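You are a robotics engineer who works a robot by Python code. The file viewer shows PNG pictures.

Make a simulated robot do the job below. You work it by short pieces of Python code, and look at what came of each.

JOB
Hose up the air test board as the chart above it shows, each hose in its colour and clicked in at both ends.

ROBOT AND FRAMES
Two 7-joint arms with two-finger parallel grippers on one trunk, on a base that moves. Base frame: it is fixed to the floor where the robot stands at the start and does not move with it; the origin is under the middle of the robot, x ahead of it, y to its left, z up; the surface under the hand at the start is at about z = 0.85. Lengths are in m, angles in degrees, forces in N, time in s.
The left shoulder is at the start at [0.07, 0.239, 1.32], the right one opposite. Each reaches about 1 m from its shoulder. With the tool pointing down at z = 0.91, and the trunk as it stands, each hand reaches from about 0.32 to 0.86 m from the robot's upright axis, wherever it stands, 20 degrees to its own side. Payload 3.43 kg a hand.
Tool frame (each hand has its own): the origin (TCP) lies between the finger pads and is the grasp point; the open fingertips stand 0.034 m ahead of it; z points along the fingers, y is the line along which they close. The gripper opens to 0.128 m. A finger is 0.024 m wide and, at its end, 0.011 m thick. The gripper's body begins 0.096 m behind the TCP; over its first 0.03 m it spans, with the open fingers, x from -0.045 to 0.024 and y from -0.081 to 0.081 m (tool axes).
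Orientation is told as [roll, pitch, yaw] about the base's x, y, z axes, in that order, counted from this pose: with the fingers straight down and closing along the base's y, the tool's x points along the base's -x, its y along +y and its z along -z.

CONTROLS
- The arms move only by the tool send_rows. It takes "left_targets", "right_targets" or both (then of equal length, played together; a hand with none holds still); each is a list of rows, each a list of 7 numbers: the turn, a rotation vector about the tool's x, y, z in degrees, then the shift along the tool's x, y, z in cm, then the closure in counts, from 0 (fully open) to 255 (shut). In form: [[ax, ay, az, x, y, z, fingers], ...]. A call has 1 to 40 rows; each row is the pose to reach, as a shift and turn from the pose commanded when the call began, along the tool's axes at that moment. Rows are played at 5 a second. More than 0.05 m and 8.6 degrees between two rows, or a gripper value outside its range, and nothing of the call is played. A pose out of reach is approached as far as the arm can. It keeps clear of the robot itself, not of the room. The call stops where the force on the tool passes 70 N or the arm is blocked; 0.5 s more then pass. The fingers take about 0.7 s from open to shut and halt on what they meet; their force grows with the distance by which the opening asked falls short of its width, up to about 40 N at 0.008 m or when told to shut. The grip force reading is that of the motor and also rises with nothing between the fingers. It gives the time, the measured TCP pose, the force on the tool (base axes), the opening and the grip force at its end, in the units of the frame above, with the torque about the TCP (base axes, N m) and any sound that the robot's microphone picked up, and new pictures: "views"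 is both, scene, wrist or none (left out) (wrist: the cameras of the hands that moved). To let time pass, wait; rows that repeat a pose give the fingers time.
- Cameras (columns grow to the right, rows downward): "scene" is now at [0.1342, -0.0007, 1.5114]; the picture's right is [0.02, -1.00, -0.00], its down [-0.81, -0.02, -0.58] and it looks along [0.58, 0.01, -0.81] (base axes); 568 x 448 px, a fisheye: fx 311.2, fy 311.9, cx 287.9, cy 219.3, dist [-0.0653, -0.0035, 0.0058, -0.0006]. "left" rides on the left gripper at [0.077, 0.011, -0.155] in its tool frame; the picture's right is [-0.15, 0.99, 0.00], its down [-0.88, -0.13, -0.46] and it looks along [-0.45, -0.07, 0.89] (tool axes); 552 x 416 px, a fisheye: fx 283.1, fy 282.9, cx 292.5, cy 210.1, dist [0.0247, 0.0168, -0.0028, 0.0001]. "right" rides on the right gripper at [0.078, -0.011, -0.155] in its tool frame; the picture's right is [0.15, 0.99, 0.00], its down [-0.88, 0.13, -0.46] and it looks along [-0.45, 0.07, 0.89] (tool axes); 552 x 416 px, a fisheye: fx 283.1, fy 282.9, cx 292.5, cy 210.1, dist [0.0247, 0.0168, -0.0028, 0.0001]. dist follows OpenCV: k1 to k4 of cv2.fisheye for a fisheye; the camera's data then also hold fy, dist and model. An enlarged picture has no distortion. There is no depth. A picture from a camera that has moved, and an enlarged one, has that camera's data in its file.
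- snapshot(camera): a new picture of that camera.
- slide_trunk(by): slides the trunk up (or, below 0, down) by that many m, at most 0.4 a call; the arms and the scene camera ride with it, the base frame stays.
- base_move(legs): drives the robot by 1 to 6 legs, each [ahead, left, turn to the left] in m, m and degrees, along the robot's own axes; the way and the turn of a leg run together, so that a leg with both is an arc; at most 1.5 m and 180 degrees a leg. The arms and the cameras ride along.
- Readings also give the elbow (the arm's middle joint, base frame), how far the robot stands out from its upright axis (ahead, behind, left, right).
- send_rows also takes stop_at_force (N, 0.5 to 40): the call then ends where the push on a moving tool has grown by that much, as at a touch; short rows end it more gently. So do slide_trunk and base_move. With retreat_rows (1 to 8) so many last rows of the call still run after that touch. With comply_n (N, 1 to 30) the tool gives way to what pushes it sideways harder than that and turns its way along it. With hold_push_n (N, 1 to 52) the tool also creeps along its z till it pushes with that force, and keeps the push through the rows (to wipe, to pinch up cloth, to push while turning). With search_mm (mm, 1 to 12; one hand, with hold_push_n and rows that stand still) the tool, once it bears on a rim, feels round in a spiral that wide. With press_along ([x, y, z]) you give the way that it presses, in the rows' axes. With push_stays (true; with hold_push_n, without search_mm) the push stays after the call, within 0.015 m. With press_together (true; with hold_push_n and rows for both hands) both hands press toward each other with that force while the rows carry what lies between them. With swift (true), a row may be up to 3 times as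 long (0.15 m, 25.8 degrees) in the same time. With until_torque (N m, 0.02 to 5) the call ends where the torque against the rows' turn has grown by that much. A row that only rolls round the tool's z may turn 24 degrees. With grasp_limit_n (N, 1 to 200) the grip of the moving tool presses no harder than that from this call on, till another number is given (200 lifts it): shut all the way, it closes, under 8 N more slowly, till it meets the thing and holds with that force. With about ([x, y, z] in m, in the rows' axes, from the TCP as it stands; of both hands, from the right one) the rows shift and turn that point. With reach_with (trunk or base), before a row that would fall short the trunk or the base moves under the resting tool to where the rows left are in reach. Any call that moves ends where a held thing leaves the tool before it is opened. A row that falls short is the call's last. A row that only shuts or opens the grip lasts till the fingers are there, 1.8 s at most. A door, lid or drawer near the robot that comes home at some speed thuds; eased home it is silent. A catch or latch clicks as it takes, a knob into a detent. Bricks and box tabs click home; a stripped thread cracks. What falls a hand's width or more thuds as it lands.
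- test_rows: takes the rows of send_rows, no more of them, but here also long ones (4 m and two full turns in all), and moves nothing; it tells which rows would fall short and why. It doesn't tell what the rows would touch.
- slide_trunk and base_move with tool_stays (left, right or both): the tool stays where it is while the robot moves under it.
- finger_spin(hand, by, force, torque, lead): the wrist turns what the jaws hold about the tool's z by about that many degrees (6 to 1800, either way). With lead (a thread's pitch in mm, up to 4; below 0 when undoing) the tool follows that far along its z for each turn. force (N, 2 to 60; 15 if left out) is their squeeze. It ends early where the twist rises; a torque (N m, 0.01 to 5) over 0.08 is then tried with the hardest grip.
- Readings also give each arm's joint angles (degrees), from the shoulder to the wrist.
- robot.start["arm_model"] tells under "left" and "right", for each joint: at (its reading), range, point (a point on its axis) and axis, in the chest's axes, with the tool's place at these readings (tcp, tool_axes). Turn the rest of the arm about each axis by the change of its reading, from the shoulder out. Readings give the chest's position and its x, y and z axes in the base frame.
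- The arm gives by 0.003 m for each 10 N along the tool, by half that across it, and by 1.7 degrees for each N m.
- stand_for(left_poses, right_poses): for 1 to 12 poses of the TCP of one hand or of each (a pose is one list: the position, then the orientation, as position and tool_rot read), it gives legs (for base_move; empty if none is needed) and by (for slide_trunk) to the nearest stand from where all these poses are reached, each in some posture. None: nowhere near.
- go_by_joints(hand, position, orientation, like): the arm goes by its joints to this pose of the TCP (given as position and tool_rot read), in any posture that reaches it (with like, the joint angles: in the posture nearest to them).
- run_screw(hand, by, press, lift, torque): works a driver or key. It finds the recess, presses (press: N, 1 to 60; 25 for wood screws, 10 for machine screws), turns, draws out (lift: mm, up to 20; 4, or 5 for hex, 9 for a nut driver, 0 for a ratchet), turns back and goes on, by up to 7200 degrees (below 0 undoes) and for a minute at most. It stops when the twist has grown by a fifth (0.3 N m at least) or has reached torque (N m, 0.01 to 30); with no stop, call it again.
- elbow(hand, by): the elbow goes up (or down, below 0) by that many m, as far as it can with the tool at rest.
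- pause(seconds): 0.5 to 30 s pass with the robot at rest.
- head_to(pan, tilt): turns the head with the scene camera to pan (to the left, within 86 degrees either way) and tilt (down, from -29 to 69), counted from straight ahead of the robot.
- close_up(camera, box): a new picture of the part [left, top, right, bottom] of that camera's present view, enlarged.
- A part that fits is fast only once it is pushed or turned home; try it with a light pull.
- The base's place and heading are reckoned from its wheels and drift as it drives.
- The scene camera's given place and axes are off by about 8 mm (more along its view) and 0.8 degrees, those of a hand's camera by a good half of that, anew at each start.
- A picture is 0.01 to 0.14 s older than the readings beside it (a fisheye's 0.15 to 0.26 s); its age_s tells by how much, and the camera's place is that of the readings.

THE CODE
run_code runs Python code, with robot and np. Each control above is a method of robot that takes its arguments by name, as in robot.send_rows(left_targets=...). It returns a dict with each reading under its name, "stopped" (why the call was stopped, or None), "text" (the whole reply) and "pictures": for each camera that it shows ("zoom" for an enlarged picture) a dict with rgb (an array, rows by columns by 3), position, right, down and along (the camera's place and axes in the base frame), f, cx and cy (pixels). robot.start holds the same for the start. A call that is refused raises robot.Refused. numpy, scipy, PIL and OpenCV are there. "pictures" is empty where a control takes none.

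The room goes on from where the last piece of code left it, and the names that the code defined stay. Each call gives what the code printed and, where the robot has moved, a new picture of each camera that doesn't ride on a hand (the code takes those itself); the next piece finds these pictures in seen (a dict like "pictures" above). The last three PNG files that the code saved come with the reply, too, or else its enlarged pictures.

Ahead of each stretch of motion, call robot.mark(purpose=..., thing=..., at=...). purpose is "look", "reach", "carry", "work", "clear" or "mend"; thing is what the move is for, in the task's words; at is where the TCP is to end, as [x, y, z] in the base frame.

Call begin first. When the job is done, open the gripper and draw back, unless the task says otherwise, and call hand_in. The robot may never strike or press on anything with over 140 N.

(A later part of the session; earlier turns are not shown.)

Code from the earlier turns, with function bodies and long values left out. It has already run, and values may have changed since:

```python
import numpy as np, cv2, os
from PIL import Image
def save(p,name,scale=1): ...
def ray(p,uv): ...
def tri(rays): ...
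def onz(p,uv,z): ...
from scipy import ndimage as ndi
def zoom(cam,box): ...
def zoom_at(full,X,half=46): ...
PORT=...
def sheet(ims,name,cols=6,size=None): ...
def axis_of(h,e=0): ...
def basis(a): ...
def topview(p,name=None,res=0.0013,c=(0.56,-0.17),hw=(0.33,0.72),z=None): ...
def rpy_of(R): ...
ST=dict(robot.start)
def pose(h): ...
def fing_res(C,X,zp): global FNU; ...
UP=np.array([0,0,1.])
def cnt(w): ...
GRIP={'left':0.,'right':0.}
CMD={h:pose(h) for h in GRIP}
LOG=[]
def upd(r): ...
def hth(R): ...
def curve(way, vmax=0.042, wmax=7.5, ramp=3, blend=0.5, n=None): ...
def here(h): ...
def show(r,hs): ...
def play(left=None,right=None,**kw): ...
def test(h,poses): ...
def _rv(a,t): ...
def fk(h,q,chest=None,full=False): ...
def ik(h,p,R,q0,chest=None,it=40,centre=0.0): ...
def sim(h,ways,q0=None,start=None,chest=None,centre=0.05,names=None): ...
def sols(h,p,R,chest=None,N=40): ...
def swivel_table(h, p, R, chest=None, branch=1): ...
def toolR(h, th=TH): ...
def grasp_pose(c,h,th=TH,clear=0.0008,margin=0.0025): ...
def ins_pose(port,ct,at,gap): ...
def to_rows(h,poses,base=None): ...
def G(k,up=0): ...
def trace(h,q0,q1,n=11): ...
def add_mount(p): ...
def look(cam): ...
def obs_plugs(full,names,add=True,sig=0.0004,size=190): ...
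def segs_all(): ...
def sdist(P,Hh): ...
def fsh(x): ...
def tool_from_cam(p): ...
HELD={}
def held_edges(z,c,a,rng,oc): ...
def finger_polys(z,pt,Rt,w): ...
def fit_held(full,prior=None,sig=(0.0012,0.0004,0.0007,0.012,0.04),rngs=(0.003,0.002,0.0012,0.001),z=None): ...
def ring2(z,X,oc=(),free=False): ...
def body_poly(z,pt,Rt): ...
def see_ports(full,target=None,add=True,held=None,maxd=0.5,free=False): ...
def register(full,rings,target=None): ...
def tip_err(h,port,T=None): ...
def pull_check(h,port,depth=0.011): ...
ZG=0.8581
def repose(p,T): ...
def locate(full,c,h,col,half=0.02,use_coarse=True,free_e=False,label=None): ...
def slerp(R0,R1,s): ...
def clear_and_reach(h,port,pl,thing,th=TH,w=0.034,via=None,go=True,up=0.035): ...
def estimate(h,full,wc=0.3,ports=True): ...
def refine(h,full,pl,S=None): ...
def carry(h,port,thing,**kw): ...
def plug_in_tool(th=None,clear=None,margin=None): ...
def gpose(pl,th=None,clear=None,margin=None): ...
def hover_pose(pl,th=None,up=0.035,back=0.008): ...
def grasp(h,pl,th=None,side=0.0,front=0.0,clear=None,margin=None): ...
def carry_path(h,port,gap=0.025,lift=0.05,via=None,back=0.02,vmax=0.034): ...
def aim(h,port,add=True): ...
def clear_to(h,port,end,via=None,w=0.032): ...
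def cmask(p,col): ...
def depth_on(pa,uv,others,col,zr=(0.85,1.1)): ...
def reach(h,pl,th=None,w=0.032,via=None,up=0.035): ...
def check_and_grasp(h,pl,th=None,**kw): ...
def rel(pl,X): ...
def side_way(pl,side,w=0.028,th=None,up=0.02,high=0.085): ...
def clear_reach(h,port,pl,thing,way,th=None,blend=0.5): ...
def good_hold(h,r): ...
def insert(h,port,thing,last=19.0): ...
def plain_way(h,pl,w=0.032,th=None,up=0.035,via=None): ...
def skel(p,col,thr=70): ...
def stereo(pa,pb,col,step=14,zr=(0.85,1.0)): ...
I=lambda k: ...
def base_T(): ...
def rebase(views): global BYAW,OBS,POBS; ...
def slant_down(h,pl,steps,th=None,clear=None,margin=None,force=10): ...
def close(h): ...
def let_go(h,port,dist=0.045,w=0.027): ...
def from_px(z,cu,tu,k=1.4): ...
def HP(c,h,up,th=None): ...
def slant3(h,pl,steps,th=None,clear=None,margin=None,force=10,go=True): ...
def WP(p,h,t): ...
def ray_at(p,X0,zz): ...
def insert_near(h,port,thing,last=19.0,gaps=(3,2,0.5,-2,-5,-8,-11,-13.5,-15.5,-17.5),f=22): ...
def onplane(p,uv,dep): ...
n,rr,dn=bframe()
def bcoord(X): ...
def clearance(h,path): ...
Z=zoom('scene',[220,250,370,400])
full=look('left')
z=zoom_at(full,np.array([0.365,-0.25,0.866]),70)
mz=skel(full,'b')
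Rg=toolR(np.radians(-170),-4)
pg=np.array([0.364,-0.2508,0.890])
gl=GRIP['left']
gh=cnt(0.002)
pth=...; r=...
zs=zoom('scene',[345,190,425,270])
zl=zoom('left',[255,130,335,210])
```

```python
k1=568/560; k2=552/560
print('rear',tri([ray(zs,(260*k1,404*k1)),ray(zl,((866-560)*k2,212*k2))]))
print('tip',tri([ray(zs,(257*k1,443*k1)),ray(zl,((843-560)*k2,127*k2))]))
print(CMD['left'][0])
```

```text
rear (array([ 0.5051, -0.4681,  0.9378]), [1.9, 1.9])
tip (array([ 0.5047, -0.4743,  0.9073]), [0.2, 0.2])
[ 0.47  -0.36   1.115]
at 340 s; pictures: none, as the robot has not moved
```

```python
for c_,hd in(((0.495,-0.44),-73),((0.51,-0.44),-63),((0.49,-0.45),-85)):
    pt_=dict(c=np.array([*c_,ZG]),h=np.radians(hd),e=0); g=cnt(0.032)
    W=[(*hover_pose(pt_),g),(*gpose(pt_),g)]; sim('right',W); print(test('right',curve([here('right')]+W)))
```

```text
0 [  73.   26. -102.  124.   64. -108.  172.] err 0.000 1.3 elbow [ 0.49 -0.66  1.19]
1 [  69.   27. -102.  121.   59. -106.  171.] err 0.000 0.0 elbow [ 0.48 -0.66  1.16]
right hand would fall short: row 7, 8, 9, 10, 11 (row 7: the arm would meet the other arm; short by 0.015 m and 1.0 degrees; the last pose is in reach with the trunk moved by 0.1 m; with reach_with the robot looks for a place from which the rows are in reach)
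0 [  77.   27. -106.  125.   61. -104.  165.] err 0.000 0.0 elbow [ 0.5  -0.66  1.21]
1 [  72.   28. -106.  122.   56. -102.  163.] err 0.000 0.0 elbow [ 0.48 -0.66  1.18]
right hand would fall short: row 7, 8, 9, 10, 11 (row 7: the arm would meet the other arm; short by 0.01 m and 0.0 degrees; the last pose is in reach with the trunk moved by 0.1 m; with reach_with the robot looks for a place from which the rows are in reach)
0 [  64.   28.  -89.  121.   63. -115.  172.] err 0.008 5.7 elbow [ 0.47 -0.67  1.14]
1 [  59.   29.  -88.  119.   57. -115.  172.] err 0.004 1.9 elbow [ 0.45 -0.67  1.11]
right hand would fall short: row 7, 8, 9, 10, 11 (row 7: the arm would meet the other arm; short by 0.01 m and 1.0 degrees; the last pose is in reach with the trunk moved by 0.1 m; with reach_with the robot looks for a place from which the rows are in reach)
at 340 s; pictures: scene
```

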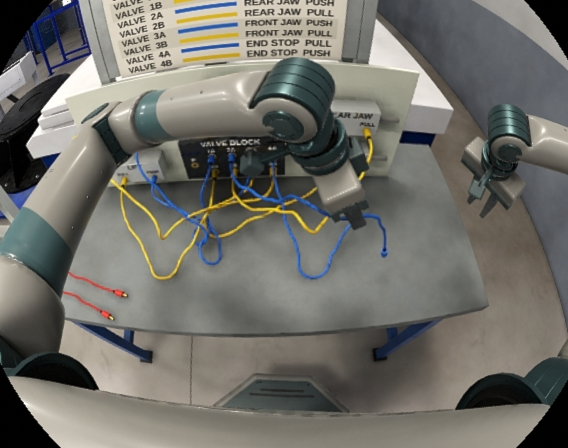

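```python
gh=GRIP['left']; Rl=toolR(np.radians(-57),28)
W=[here('left'),(np.array([0.488,-0.368,1.066]),toolR(np.radians(-60),27),gh),(np.array([0.458,-0.321,1.02]),Rl,gh),(np.array([0.436,-0.287,0.97]),Rl,gh),(np.array([0.421,-0.264,0.925]),Rl,gh),(np.array([0.414,-0.253,0.90]),Rl,gh)]
pth=curve(W,vmax=0.022,wmax=5,ramp=2.5,blend=0.5); t=test('left',pth); print(len(pth),t)
if 'every row' in t:
    robot.mark(purpose='mend',thing='blue hose, its free plug laid back on the table',at=W[-1][0].tolist()); r=play(left=pth)
    S=look('scene'); zs=zoom('scene',[320,190,420,290]); L=look('left'); sheet([zs['rgb'],L['rgb']],'a.png',2,size=(600,500))
```

```text
16 every row is in reach
left t 343.6 stop None p [ 0.4136 -0.251   0.8993] read-cmd [-0.4  2.  -0.7] [ 0.08  0.05 -0.5 ] F [-0.6, -0.2, 0.1] w 0.0049 gf 39.9 q [51.5, 30.1, -91.8, 138.1, 31.1, -81.0, 47.1] elb [0.4124, 0.1717, 1.0695]
   left joints allow a turn about the tool's z of : [280.0, -200.0]
at 344 s; pictures: scene, a.png
```

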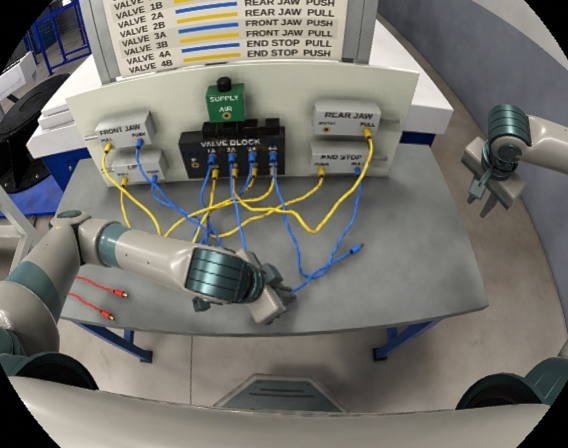

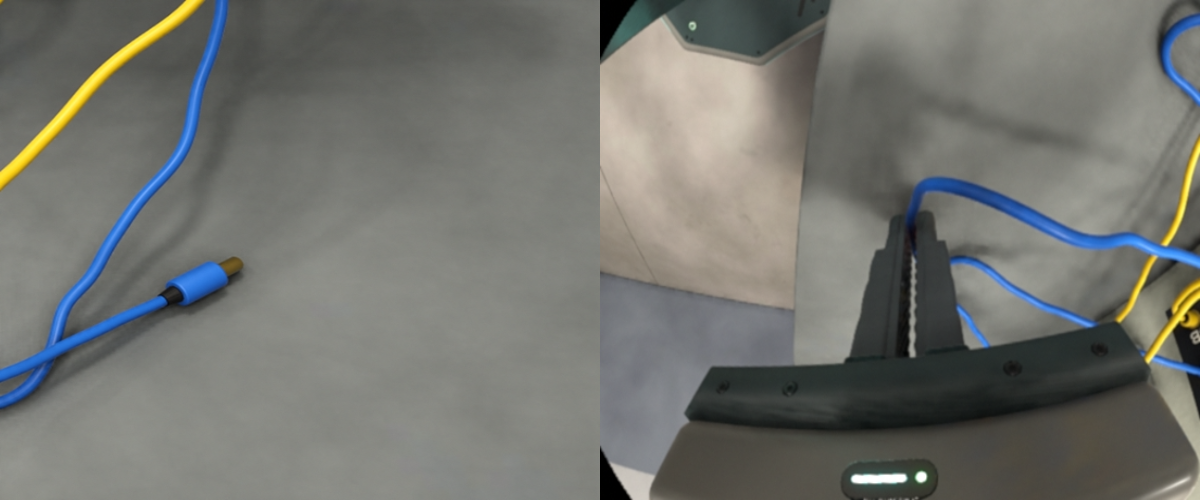

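```python
c0=onz(zs,(200*568/600,283*568/500),ZG); print(c0)
pl,im=locate(S,c0[:2],np.radians(-57),'b',half=0.008,free_e=True); Image.fromarray(im).save('a.png')
g=cnt(0.032); ph,Rh=hover_pose(pl)
pth=curve([here('right'),(ph+UP*0.04+axis_of(pl['h'])*0.03,Rh,g),(ph,Rh,g)],vmax=0.036,ramp=2.5,blend=0.6)
print(len(pth),test('right',pth+[(*gpose(pl),g)]))
pL,RL=CMD['left']; bodyL=pL+np.array([[a,b,c] for a in(-.045,.026) for b in np.linspace(-.082,.082,7) for c in(-.096,-.125,-.15)]+[[-.012,0,.034]])@RL.T
for p_,R_ in((ph,Rh),gpose(pl)):
    cam=p_+R_@np.array([.088,-.011,-.163]); print(np.round(cam,3),'cam to left body',np.linalg.norm(bodyL-cam,axis=1).min()-0.03)
```

```text
[ 0.5508 -0.4233  0.8581]
scene  [ 0.5505 -0.4214  0.8581] h -54.5 e -2.5 96 93
12 every row is in reach
[ 0.445 -0.293  1.039] cam to left body 0.035228765925529426
[ 0.45  -0.299  1.004] cam to left body 0.03405411747283339
at 344 s; pictures: scene, a.png
```

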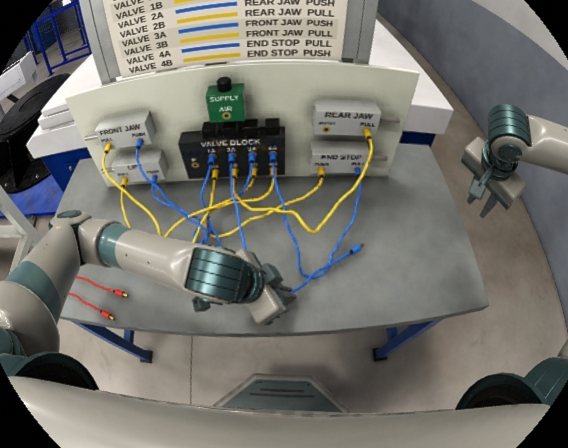

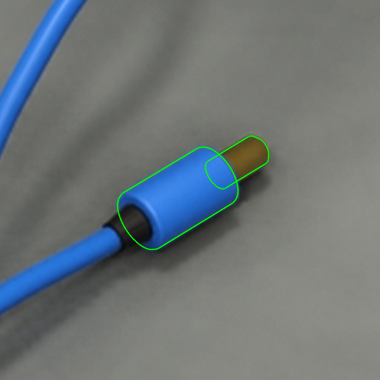

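```python
pl['e']=0; pl['a']=axis_of(pl['h']); g=cnt(0.03); ph,Rh=hover_pose(pl)
pth=curve([here('right'),(ph+UP*0.04+axis_of(pl['h'])*0.03,Rh,g),(ph,Rh,g)],vmax=0.036,ramp=2.5,blend=0.6)
robot.mark(purpose='reach',thing='blue hose, free plug',at=gpose(pl)[0].tolist()); r=play(right=pth)
full=look('right'); estimate('right',full); p2,im=refine('right',full,pl)
sheet([im,full['rgb']],'a.png',2,size=(550,480))
```

```text
right t 347.4 stop None p [ 0.537  -0.4004  0.9218] read-cmd [-0.   2.1  0. ] [-0.26  0.37 -0.12] F [0.6, -1.0, 0.2] w 0.0314 gf 0.0 q [88.0, 21.4, -118.7, 121.0, 63.4, -89.9, 160.4] elb [0.5184, -0.623, 1.2797]
   right joints allow a turn about the tool's z of : [30.0, -340.0]
  cam-cmd [-0.6  0.8  0.7] read-cmd [-0.   2.1  0. ]
right  [ 0.5492 -0.4211  0.8581] h -54.8 e -0.0 82 67
  hand vs scene: along -1.0 left -0.9 dh -0.3
at 347 s; pictures: scene, a.png
```

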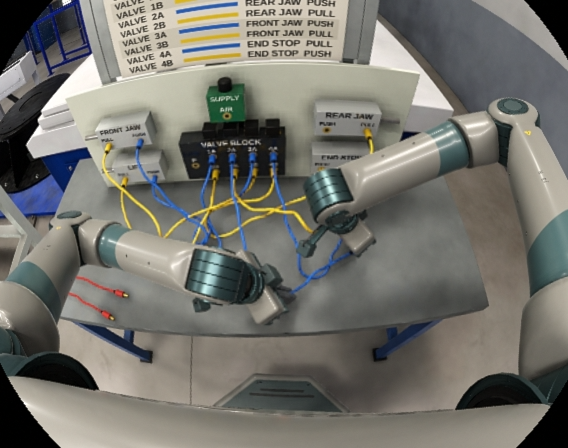

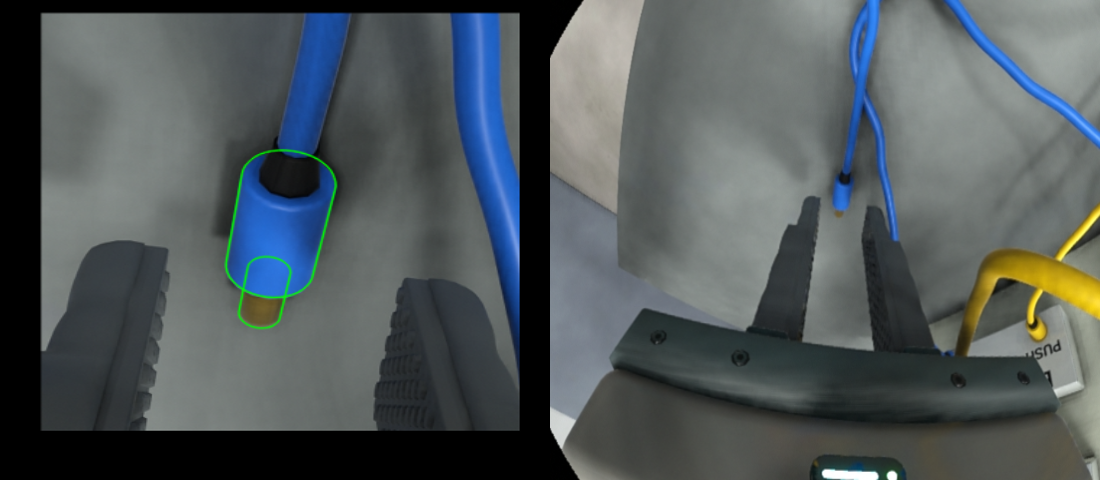

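```python
GRIP['right']=cnt(0.026)
r,hf,im=grasp('right',p2,side=-0.001); HELD['right']=hf; print(good_hold('right',r),hf); Image.fromarray(im).save('a.png')
S=look('scene'); ra,i1=locate(S,(0.395,0.15),np.radians(-97),'r',label='Ra',half=0.012); rb,i2=locate(S,(0.333,0.178),np.radians(-103),'r',label='Rb',half=0.012)
sheet([i1,i2],'b.png',2,size=(400,400))
```

```text
right t 349.2 stop None p [ 0.5424 -0.4093  0.8862] read-cmd [ 2.6  0.3 -0.6] [0.22 0.04 0.08] F [0.3, 0.1, -0.8] w 0.0134 gf 40.1 q [82.6, 23.2, -118.0, 118.5, 57.9, -90.0, 158.5] elb [0.51, -0.6346, 1.2467]
   left_mean force : [0.72, 0.4, -0.07]
   right_mean force : [-0.04, 0.32, 0.24]
   right joints allow a turn about the tool's z of : [30.0, -340.0]
held: along/left/up [-0.7 -0.2 -0.3] tip [-0.7 -0.2 -1.3] dh -0.2 de -2.4 edges [(28, 25), (34, 31), (33, 31)]
True (array([-0.0009, -0.0002,  0.0324]), array([-0.8878, -0.0027,  0.4602]))
scene Ra [0.393  0.1489 0.8581] h -97.0 e 0.0 124 113
scene Rb [0.3308 0.1743 0.8581] h -104.9 e 0.0 115 92
at 349 s; pictures: scene, a.png, b.png
```

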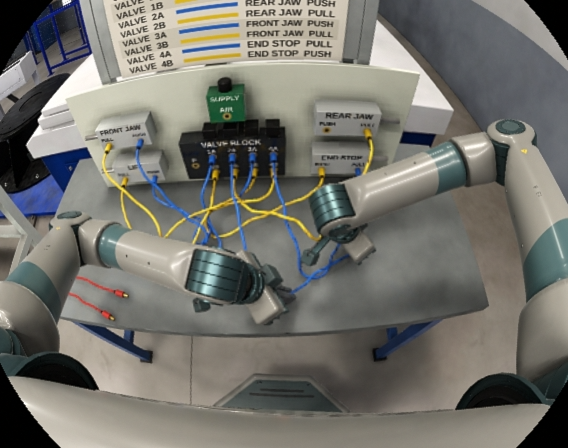

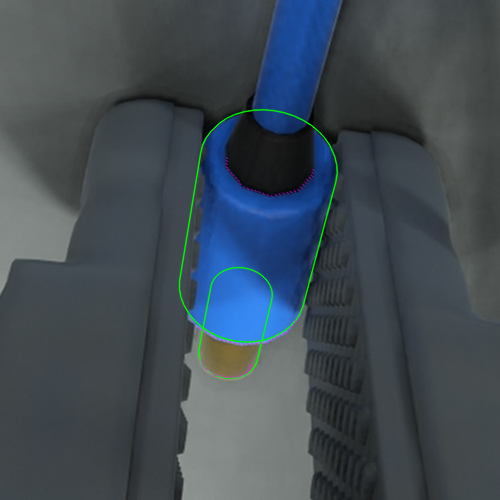

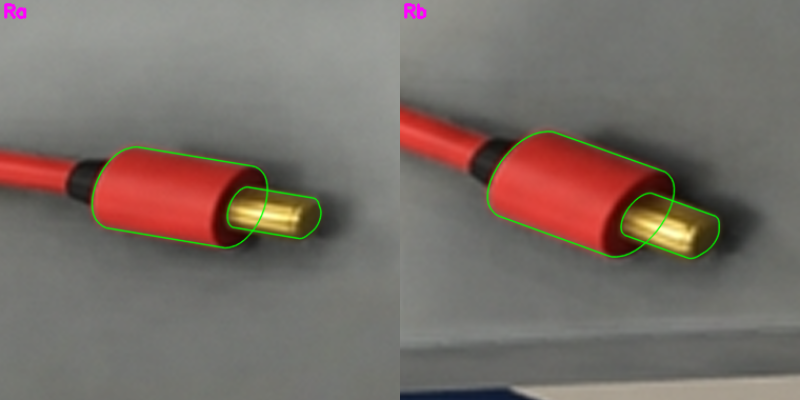

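```python
pL,RL=CMD['left']; g=cnt(0.03); ph,Rh=hover_pose(rb)
w1=(pL-RL[:,2]*0.06+UP*0.01,RL,g)
pth=curve([(pL,RL,g),w1,(np.array([0.36,-0.03,1.04]),toolR(np.radians(-80),25),g),(ph+UP*0.04-np.array([0,0.02,0]),toolR(np.radians(-102),25),cnt(0.032)),(ph,Rh,cnt(0.032))],vmax=0.038,wmax=7.5,ramp=2.5,blend=0.5)
t=test('left',[(pL,RL,g)]+pth); print(len(pth),t); sim('left',[w1,(ph,Rh,g)])
if 'every row' in t:
    robot.mark(purpose='clear',thing='blue hose',at=w1[0].tolist()); play(left=[(pL,RL,g)])
    robot.mark(purpose='reach',thing='red hose, first plug',at=gpose(rb)[0].tolist()); r=play(left=pth)
    S=look('scene'); topview(S,'a.png')
```

```text
17 left hand would fall short: row 4, 5, 6, 7, 8, 9, 10, 11, 12, 13, 14, 15, 16, 17, 18 (row 4: joint 4 at its end (1 is at the shoulder); short by 0.026 m and 1.0 degrees; another posture of the arm reaches the last pose; with reach_with the robot looks for a place from which the rows are in reach)
0 [ 56.  31. -88. 144.  38. -88.  51.] err 0.019 2.6 elbow [0.43 0.18 1.1 ]
1 [ 47.  95. -83. 122. 102. -55. -89.] err 0.000 0.0 elbow [0.11 0.42 1.32]
at 349 s; pictures: scene
```

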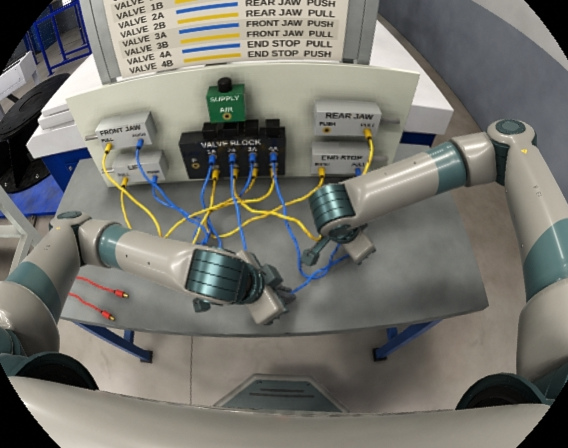

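```python
pp,RR,P,A=fk('left',np.array([56,31,-88,144,38,-88,51.]),None,True); print('shoulder',np.round(P[1],3),'min wrist dist',np.linalg.norm(P[5]-P[1]), 'wrist back',np.linalg.norm(P[5]-pp))
w1=(pL+np.array([0.0,0.004,0.055]),toolR(np.radians(-60),18),g)
W=[(pL,RL,g),w1,(np.array([0.425,-0.13,0.985]),toolR(np.radians(-78),12),g),(np.array([0.40,0.05,0.985]),toolR(np.radians(-95),16),g),(ph+UP*0.035+np.array([0.008,-0.015,0]),toolR(np.radians(-103),24),cnt(0.032)),(ph,Rh,cnt(0.032))]
pth=curve(W,vmax=0.036,wmax=7.5,ramp=2.5,blend=0.5)
print(len(pth),test('left',[(pL,RL,g)]+pth)); q=sim('left',W[1:])
Hl=plug_in_tool(); pe,Re=ins_pose(PORT['P'],*Hl,0.025)
C=[(*gpose(rb),255),WP((0.338,0.165,0.915),-103,20),WP((0.36,-0.06,0.92),-88,14),WP((0.47,-0.085,1.03),-45,20),(pe-n*0.04+UP*0.035,Re,255),(pe,Re,255)]
sim('left',C,q0=q,start=(ph,Rh,g))
```

```text
shoulder [ 0.11  -0.012  1.312] min wrist dist 0.3110076628239623 wrist back 0.23600631311436565
18 every row is in reach
0 [ 62.  24. -88. 138.  51. -90.  49.] err 0.000 0.0 elbow [0.47 0.14 1.12]
1 [ 72.  43. -89. 141.  69. -82.  20.] err 0.000 0.0 elbow [0.43 0.26 1.21]
2 [ 68.  77. -86. 140.  82. -69. -34.] err 0.000 0.0 elbow [0.23 0.4  1.26]
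3 [ 55.  96. -84. 127. 101. -59. -82.] err 0.000 0.0 elbow [0.1  0.42 1.32]
4 [ 51.  95. -86. 122. 102. -55. -89.] err 0.000 0.0 elbow [0.11 0.42 1.32]
0 [ 47.  92. -87. 121.  99. -51. -88.] err 0.000 0.0 elbow [0.12 0.42 1.3 ]
1 [ 48.  93. -83. 129.  89. -54. -72.] err 0.000 0.0 elbow [0.12 0.42 1.31]
2 [ 46.  57. -77. 144.  57. -81.  -3.] err 0.017 2.4 elbow [0.3  0.33 1.14]
3 [ 61.  51. -68. 144.  64. -89.  42.] err 0.002 0.3 elbow [0.37 0.3  1.18]
4 [ 66.  48. -73. 126.  52. -93.  77.] err 0.000 0.0 elbow [0.4  0.28 1.19]
5 [ 65.  46. -75. 118.  49. -87.  73.] err 0.000 0.0 elbow [0.4  0.27 1.18]
at 349 s; pictures: scene
```

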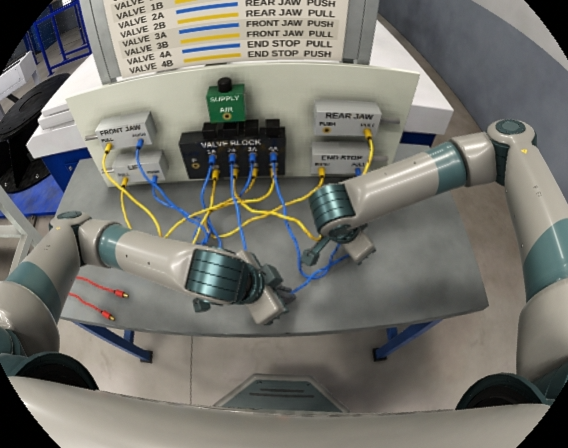

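```python
robot.mark(purpose='clear',thing='blue hose',at=w1[0].tolist()); play(left=[(pL,RL,g)])
robot.mark(purpose='reach',thing='red hose, first plug',at=gpose(rb)[0].tolist()); r=play(left=pth)
S=look('scene'); topview(S,'a.png'); Rr=look('right'); save(Rr,'b.png',1)
```

```text
left t 350.5 stop None p [ 0.4138 -0.2513  0.9002] read-cmd [-0.2  1.7  0.2] [ 0.04  0.13 -0.55] F [-0.1, 0.1, -0.3] w 0.0302 gf 0.6 q [51.5, 29.9, -91.8, 137.9, 31.1, -81.0, 47.1] elb [0.4141, 0.1726, 1.0724]
   left_mean force : [0.63, -0.2, 0.22]
   right_mean force : [-0.04, 0.45, -0.06]
   left joints allow a turn about the tool's z of : [280.0, -200.0]
left t 352.9 stop stopped in row 11 (right hand): the held thing left the tool; the commanded pose is now the measured one p [ 0.4181 -0.0546  0.9854] read-cmd [0. 0. 0.] [0. 0. 0.] F [-0.3, -0.7, 0.2] w 0.03 gf 0.1 q [68.6, 58.4, -85.7, 143.2, 72.8, -76.7, -1.9] elb [0.3454, 0.332, 1.2218]
   left joints allow a turn about the tool's z of : [170.0, -180.0]
   stopped in row 11 (right hand) : the held thing left the tool; the commanded pose is now the measured one
at 353 s; pictures: scene, a.png, b.png
```

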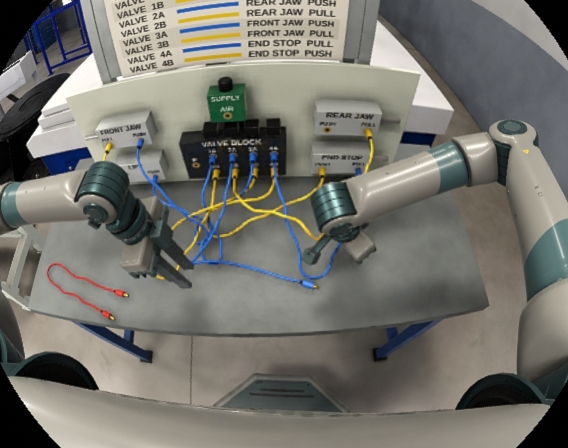

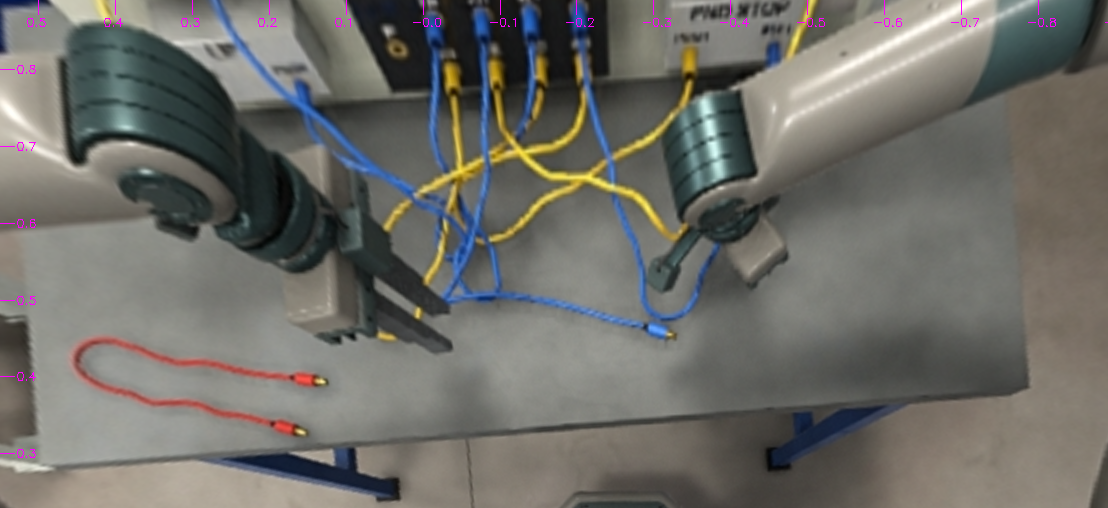

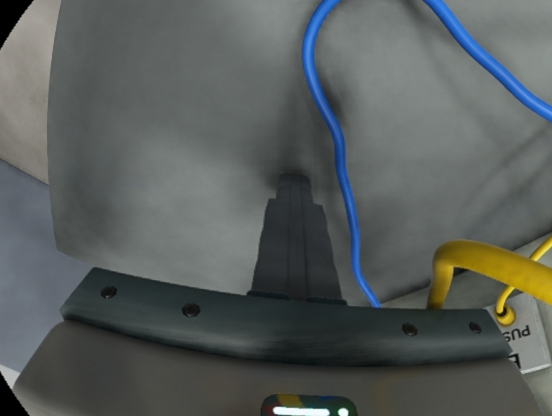

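```python
print(LOG[-1])
L=look('left'); save(L,'a.png',2)
Z=zoom('scene',[150,210,270,330]); save(Z,'b.png',1)
Z2=zoom('scene',[195,130,290,205]); save(Z2,'c.png',1)
```

```text
time_s: 352.9
left_position: [0.4181, -0.0546, 0.9854]
left_tool_rot: [-0.5, -13.8, -85.9]
left_contact_force: [-0.3, -0.7, 0.2]
left_moment: [0.02, 0.04, -0.02]
left_width: 0.03
left_grip_force: 0.1
left_joint angles: [68.6, 58.4, -85.7, 143.2, 72.8, -76.7, -1.9]
left_elbow: [0.3454, 0.332, 1.2218]
right_position: [0.5415, -0.4106, 0.8865]
right_tool_rot: [0.0, -24.2, -54.7]
right_contact_force: [-2.3, 1.9, 3.3]
right_moment: [0.04, 0.06, 0.01]
right_width: 0.0003
right_grip_force: 26.8
right_joint angles: [82.7, 23.5, -117.7, 118.6, 58.2, -89.5, 158.1]
right_elbow: [0.5101, -0.6353, 1.2484]
left joints allow a turn about the tool's z of: [170.0, -180.0]
trunk travel left (down, up): [-0.792, 0.148]
robot x, y, heading: [0.0408, -0.2574, 0.2]
stands out: [0.548, 0.299, 0.657, 0.462]
chest position: [0.0469, -0.2536, 1.3121]
chest axes: [[1.0, 0.0022, -0.0048], [-0.0022, 1.0, 0.0003], [0.0048, -0.0003, 1.0]]
head pan, tilt: [1.1, 54.3]
stopped in row 11 (right hand): the held thing left the tool; the commanded pose is now the measured one
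at 353 s; pictures: a.png, b.png, c.png
```

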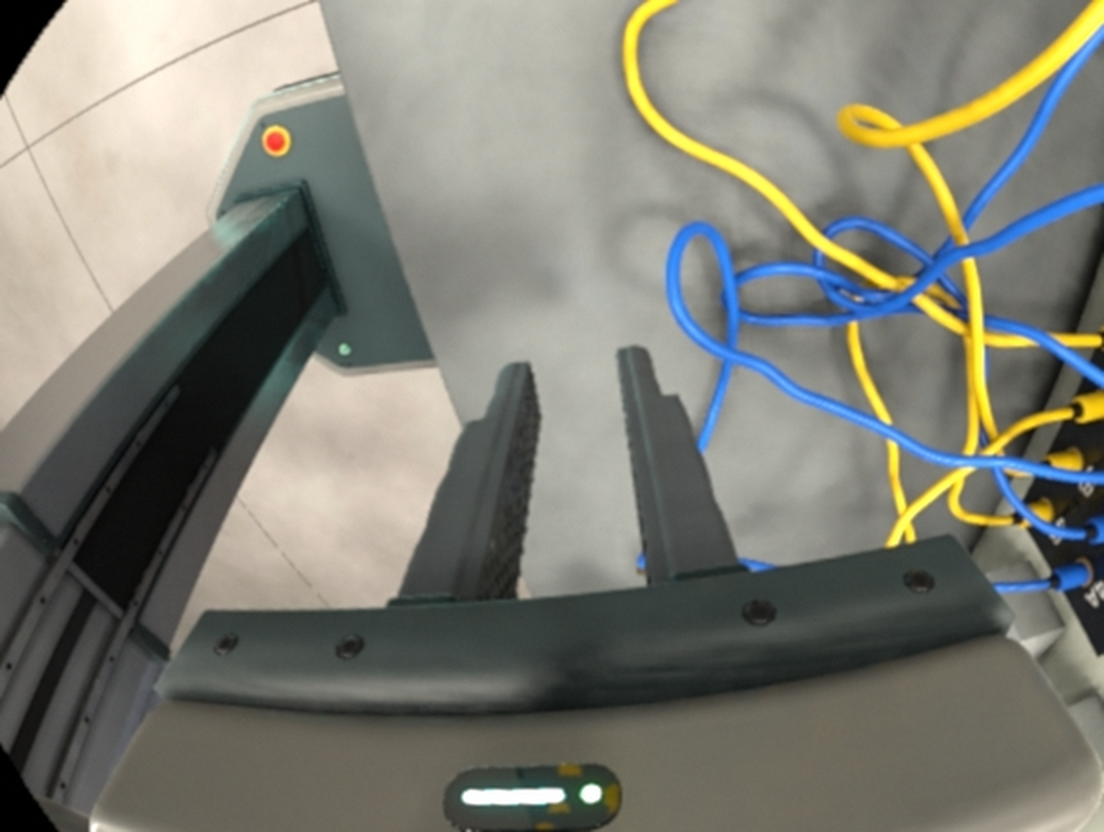

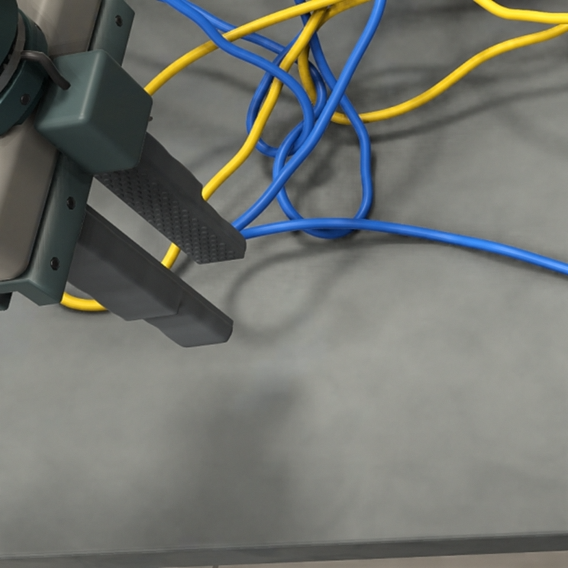

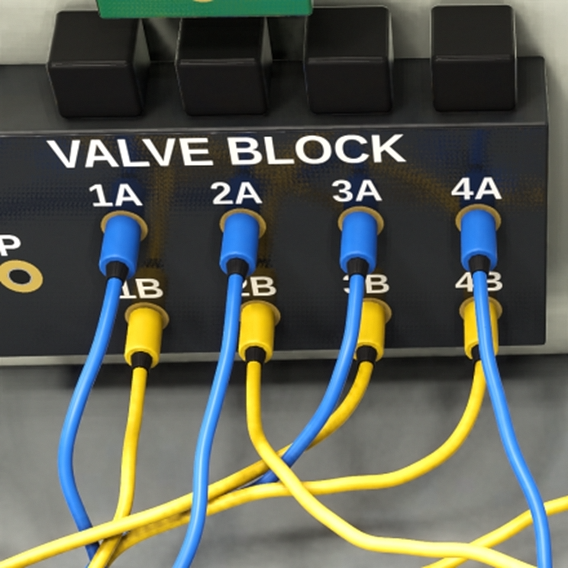

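```python
S=look('scene')
pl,im=locate(S,(0.46,-0.305),np.radians(-107),'b',half=0.012,free_e=True)
zs=pl['z']; save(zs,'b.png',1); Image.fromarray(im).save('a.png')
m=skel(zs,'b'); pts=np.argwhere((m>2.5)&(m>=ndi.maximum_filter(m,5)*0.97)); keep=[]
for q in pts:
    if all(np.hypot(*(q-k))>18 for k in keep): keep.append(q)
out=[rel(pl,onz(zs,(u,v),0.854)) for v,u in keep]; print(sorted([tuple(o[:2]) for o in out if abs(o[0])<50 and 8<abs(o[1])<60]))
```

```text
scene  [ 0.4576 -0.3051  0.8581] h -107.3 e -2.3 112 107
[(np.float64(-37.0), np.float64(54.0)), (np.float64(-35.0), np.float64(46.0)), (np.float64(-31.0), np.float64(39.0)), (np.float64(-27.0), np.float64(32.0)), (np.float64(-21.0), np.float64(27.0)), (np.float64(-15.0), np.float64(22.0)), (np.float64(-8.0), np.float64(20.0)), (np.float64(-1.0), np.float64(20.0)), (np.float64(6.0), np.float64(21.0)), (np.float64(15.0), np.float64(25.0)), (np.float64(22.0), np.float64(31.0)), (np.float64(27.0), np.float64(37.0)), (np.float64(30.0), np.float64(44.0)), (np.float64(32.0), np.float64(52.0))]
at 353 s; pictures: b.png, a.png
```

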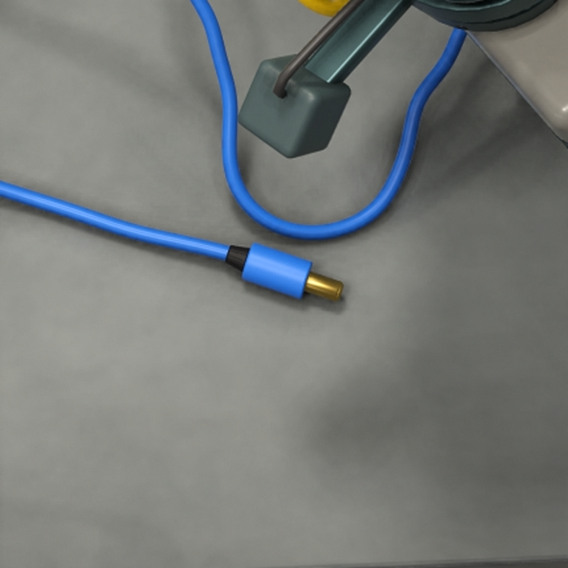

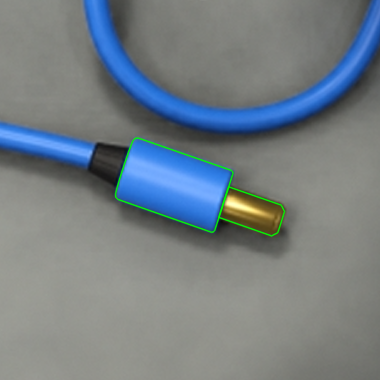

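```python
CMD['right']=pose('right'); pl['e']=0; pl['a']=axis_of(pl['h']); g=cnt(0.027)
pR,RR_=CMD['right']; park=(np.array([0.46,-0.64,1.08]),toolR(np.radians(-25),18),cnt(0.06))
pr=curve([here('right'),(pR+np.array([-0.012,-0.012,0.06]),RR_,255),(np.array([0.50,-0.53,1.03]),toolR(np.radians(-42),22),cnt(0.03)),park],vmax=0.04,ramp=2.5,blend=0.6)
ph,Rh=hover_pose(pl,back=0.036,up=0.04)
pth=curve([here('left'),(np.array([0.425,-0.15,0.995]),toolR(np.radians(-96),17),g),(ph+UP*0.03+np.array([-0.006,0.01,0]),toolR(np.radians(-105),24),g),(ph,Rh,g)],vmax=0.03,ramp=3,blend=0.6,n=len(pr)+3)
print(len(pr),len(pth),ph); t=robot.test_rows(left_targets=to_rows('left',pth),right_targets=to_rows('right',pr+[pr[-1]]*3))['text']; print(t)
if 'fall short' not in t:
    robot.mark(purpose='mend',thing='blue hose, free plug that slipped out',at=gpose(pl)[0].tolist()); r=play(left=pth,right=pr)
    full=look('left'); estimate('left',full); p2,im=refine('left',full,pl)
    sheet([im,full['rgb']],'a.png',2,size=(550,480))
```

```text
11 14 [ 0.4729 -0.2561  0.9268]
right hand would fall short: row 8, 9, 10, 11, 12, 13, 14 (row 8: joint 4 at its end (1 is at the shoulder); short by 0.025 m and 3.0 degrees; the last pose is in reach with the trunk moved by -0.1 m; with reach_with the robot looks for a place from which the rows are in reach)
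at 353 s; pictures: scene
```

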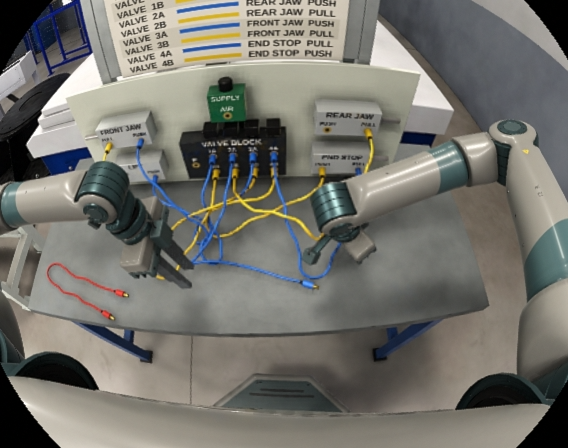

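```python
park=(np.array([0.52,-0.70,1.05]),toolR(np.radians(-35),15),cnt(0.06))
pr=curve([here('right'),(pR+np.array([-0.008,-0.014,0.06]),RR_,255),(np.array([0.53,-0.55,1.01]),toolR(np.radians(-45),20),cnt(0.03)),park],vmax=0.04,ramp=2.5,blend=0.6)
pth=curve([here('left'),(np.array([0.425,-0.15,0.995]),toolR(np.radians(-96),17),g),(ph+UP*0.03+np.array([-0.006,0.01,0]),toolR(np.radians(-105),24),g),(ph,Rh,g)],vmax=0.03,ramp=3,blend=0.6,n=len(pr)+3)
print(len(pr),len(pth),ph); t=robot.test_rows(left_targets=to_rows('left',pth),right_targets=to_rows('right',pr+[pr[-1]]*3))['text']; print(t)
if 'fall short' not in t:
    robot.mark(purpose='mend',thing='blue hose, free plug that slipped out',at=gpose(pl)[0].tolist()); r=play(left=pth,right=pr)
    full=look('left'); estimate('left',full); p2,im=refine('left',full,pl)
    sheet([im,full['rgb']],'a.png',2,size=(550,480))
```

```text
12 15 [ 0.4729 -0.2561  0.9268]
every row is in reach
left t 357.4 stop None p [ 0.4745 -0.2558  0.9264] read-cmd [ 1.6  0.3 -0.4] [ 0.04 -0.2   0.42] F [0.0, 0.5, -0.1] w 0.0272 gf 0.0 q [64.2, 30.5, -87.6, 119.6, 73.5, -67.9, -20.4] elb [0.4567, 0.1756, 1.1475]
right t 357.4 stop None p [ 0.5189 -0.7006  1.0492] read-cmd [-1.1 -0.6 -0.8] [ 0.18 -0.25 -0.22] F [0.5, 0.3, 0.5] w 0.06 gf 0.0 q [109.9, 77.2, -118.8, 129.7, 71.8, -79.1, 89.6] elb [0.235, -0.9059, 1.3408]
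   left joints allow a turn about the tool's z of : [160.0, -200.0]
   right joints allow a turn about the tool's z of : [80.0, -260.0]
  cam-cmd [ 1.9 -0.5 -0.8] read-cmd [ 1.6  0.3 -0.4]
left  [ 0.4575 -0.3029  0.8581] h -109.1 e 0.0 78 76
  hand vs scene: along -2.1 left -0.8 dh -1.8
at 357 s; pictures: scene, a.png
```

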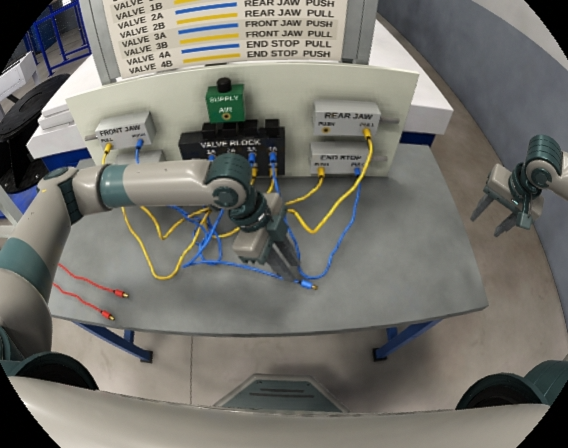

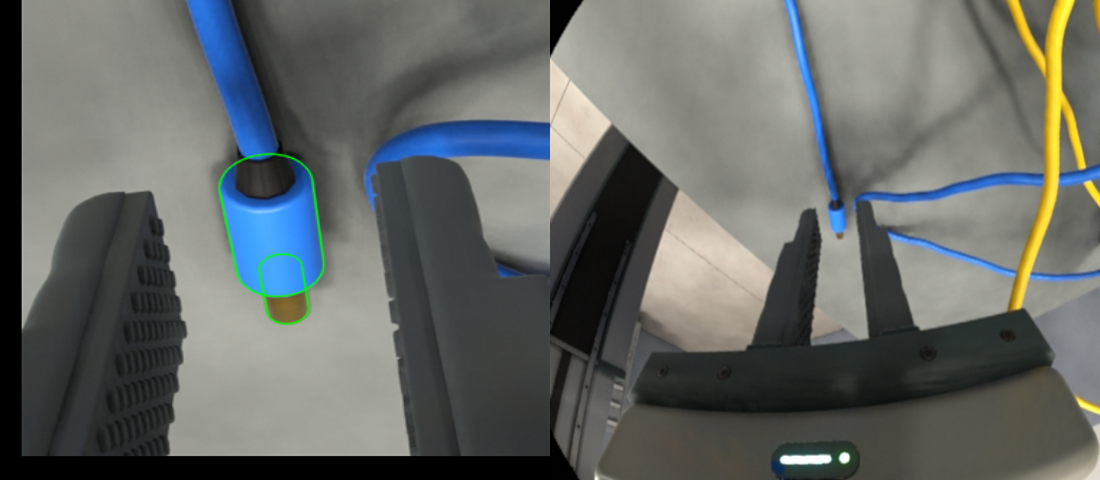

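```python
r=slant3('left',p2,[(-29,-1,36),(-18,-3,29),(-8,-4,21),(-2,-4.5,14),(0,-5.5,9),(0,-7.5,5),(0,-8.5,2),(0,-8.5,0)])
if r and not r['stopped']:
    r,im=close('left'); print(good_hold('left',r),HELD['left']); Image.fromarray(im).save('a.png')
```

```text
every row is in reach
left t 360.9 stop stopped in row 9 (left hand): the force on the tool changed by as much as was asked; the commanded pose now lies on the row's line, as far along as the tool got p [ 0.4559 -0.2865  0.8909] read-cmd [0. 0. 0.] [0. 0. 0.] F [1.0, -0.8, 1.6] w 0.0273 gf 0.1 q [60.6, 26.4, -89.8, 117.9, 67.1, -66.8, -18.1] elb [0.4561, 0.1467, 1.1202]
   left joints allow a turn about the tool's z of : [200.0, -220.0]
   stopped in row 9 (left hand) : the force on the tool changed by as much as was asked; the commanded pose now lies on the row's line, as far along as the tool got
at 361 s; pictures: scene
```

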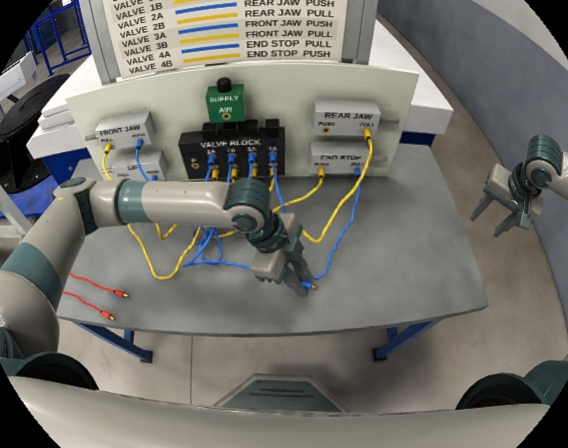

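```python
pg,Rg=gpose(p2); print(pg, rel(dict(c=pg,h=p2['h']),CMD['left'][0])); print(ST['left_moment'])
full=look('left'); z=zoom_at(full,p2['c']); zs=zoom('scene',[275,255,335,315]); sheet([z['rgb'],zs['rgb']],'a.png',2,size=(600,600))
```

```text
[ 0.462  -0.2892  0.8868] [-1. -7.  4.]
[-0.06, -0.05, 0.03]
at 361 s; pictures: a.png
```

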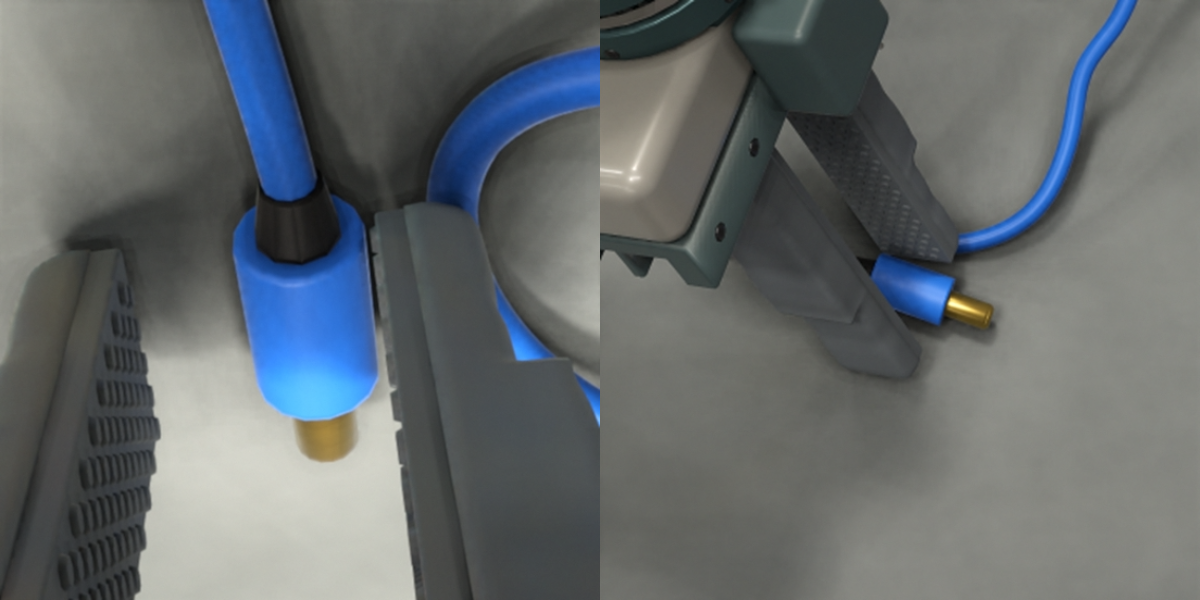

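```python
r=slant3('left',p2,[(0,-10,4.8),(0.5,-12.5,4),(1,-13,1.5),(1,-13,0)])
if r and not r['stopped']:
    r,im=close('left'); print(good_hold('left',r),HELD['left']); Image.fromarray(im).save('a.png')
```

```text
every row is in reach
left t 362.1 stop None p [ 0.4509 -0.2854  0.8907] read-cmd [1.5 0.7 3.9] [-0.32 -0.66  0.55] F [4.6, -0.2, 9.0] w 0.0277 gf 1.6 q [60.3, 26.6, -89.9, 118.4, 67.0, -66.7, -17.8] elb [0.4558, 0.1508, 1.1141]
   left joints allow a turn about the tool's z of : [200.0, -220.0]
left t 362.8 stop None p [ 0.4534 -0.2847  0.8907] read-cmd [4.  1.4 3.9] [-0.05 -0.46  0.22] F [8.0, 0.3, 8.4] w 0.0134 gf 39.7 q [60.5, 26.4, -89.9, 118.1, 67.4, -66.9, -18.1] elb [0.4576, 0.1478, 1.1186]
   left_mean force : [7.16, 0.5, 9.24]
   right_mean force : [-0.3, -0.1, -0.21]
   left joints allow a turn about the tool's z of : [200.0, -220.0]
held: along/left/up [-3.4 -0.2 -1.3] tip [-3.4 -1.1 -1.3] dh -2.1 de 0.1 edges [(24, 24), (34, 28), (33, 18)]
True (array([ 0.002 , -0.0002,  0.0322]), array([-0.9069, -0.036 ,  0.4199]))
at 363 s; pictures: scene, a.png
```

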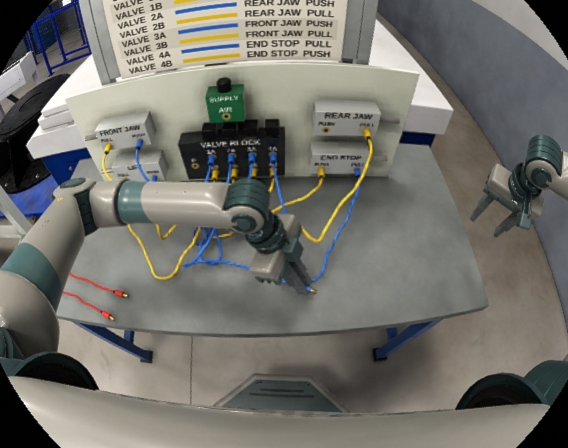

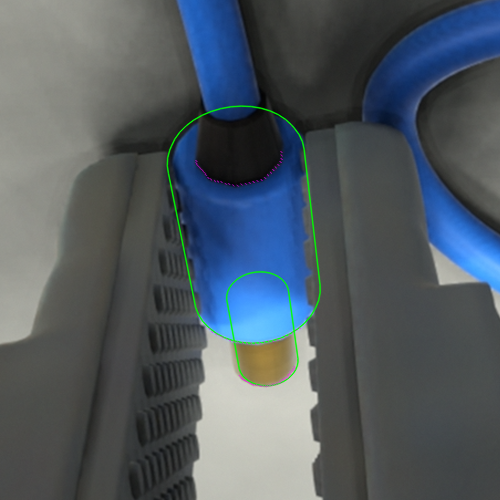

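```python
pg,Rg=gpose(p2); a=axis_of(p2['h']); u=basis(a)[0]; go=cnt(0.021)
Pp=lambda b,s,z,g:(pg+(a*b+u*s+UP*z)*1e-3,Rg,g)
rows=[Pp(1,-12,5,255),Pp(1,-15,8.5,255),Pp(1,-22,8,255),Pp(1,-27,5,255),Pp(1,-27,4,go),Pp(0.5,-27,2,go),Pp(0,-27,0,go),Pp(0,-27,0,go)]
robot.mark(purpose='mend',thing='blue plug, gripped anew clear of the loop',at=rows[-1][0].tolist())
r=play(left=rows); HELD['left']=plug_in_tool()
if not r['stopped'] and np.linalg.norm(r['left_contact_force'])<5:
    r,im=close('left'); print(good_hold('left',r),HELD['left']); Image.fromarray(im).save('a.png')
```

```text
left t 364.5 stop None p [ 0.4351 -0.2815  0.886 ] read-cmd [-1.3 -0.8 -0.8] [0.29 0.57 0.12] F [-0.2, 0.3, -0.2] w 0.0206 gf 0.1 q [59.6, 26.9, -90.4, 119.8, 66.8, -67.3, -16.9] elb [0.45, 0.1534, 1.1075]
   left joints allow a turn about the tool's z of : [210.0, -220.0]
left t 365.2 stop None p [ 0.4351 -0.281   0.8859] read-cmd [-1.3 -0.3 -0.9] [-0.12  0.61  0.06] F [-0.8, -0.2, -0.2] w 0.0136 gf 40.2 q [59.4, 27.2, -90.3, 119.9, 66.8, -66.9, -17.2] elb [0.451, 0.1539, 1.1093]
   left_mean force : [0.27, -0.24, 0.38]
   right_mean force : [0.16, 0.42, -0.12]
   left joints allow a turn about the tool's z of : [210.0, -220.0]
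held: along/left/up [1.9 0.2 0.9] tip [1.9 0.4 2.2] dh 0.4 de 2.8 edges [(25, 25), (26, 26), (33, 28)]
True (array([-0.0038,  0.0002,  0.0324]), array([-0.9259,  0.0065,  0.3776]))
at 365 s; pictures: scene, a.png
```

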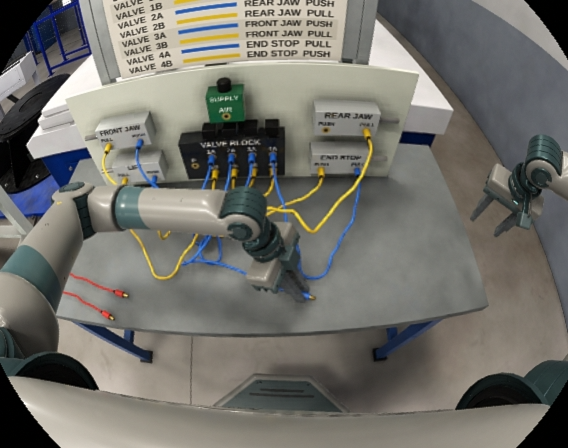

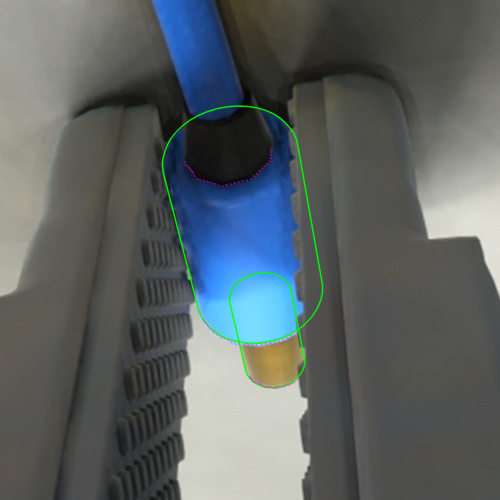

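```python
via=[WP((0.475,-0.285,1.06),-68,22),WP((0.57,-0.32,1.115),-20,23)]
pth=carry_path('left','REAR JAW PUSH',lift=0.06,via=via); print(clearance('left',pth))
r=carry('left','REAR JAW PUSH','blue hose',lift=0.06,via=via)
if r and not r['stopped']: full,o=aim('left','REAR JAW PUSH')
```

```text
{'body': (0.103, 'rearjaw', 19), 'cam': (0.2, 'rearjaw', 19), 'wrist': (0.168, 'board', 19), 'fore': (0.18, 'board', 19), 'tips': (0.043, 'rearjaw', 19)}
20 every row is in reach
left t 369.7 stop None p [ 0.6751 -0.3417  1.0897] read-cmd [ 1.3  0.1 -1.6] [0.15 0.5  0.31] F [-0.8, 0.0, -0.9] w 0.0136 gf 40.2 q [82.5, 4.1, -81.0, 93.0, 60.7, -98.9, 88.6] elb [0.5349, -0.0144, 1.2643]
   left joints allow a turn about the tool's z of : [270.0, -90.0]
held: along/left/up [-0.3 -0.   0.1] tip [-0.3 -0.2  1.4] dh -0.3 de 2.8 edges [(25, 25), (26, 26), (33, 27)]
   REAR JAW PUSH right -2.7 up 0.2 n 40 
  view shift [-2.1  0.1  0.1] [-0.01 -0.18  0.02] res {'REAR JAW PUSH': 0.06}
  true-cmd [ 1.6 -2.2 -1.3] [0.08 0.49 0.11]
  tip in -24.1 right 2.4 up -0.3; axis right 0.2 up 2.3
at 370 s; pictures: scene, a.png
```

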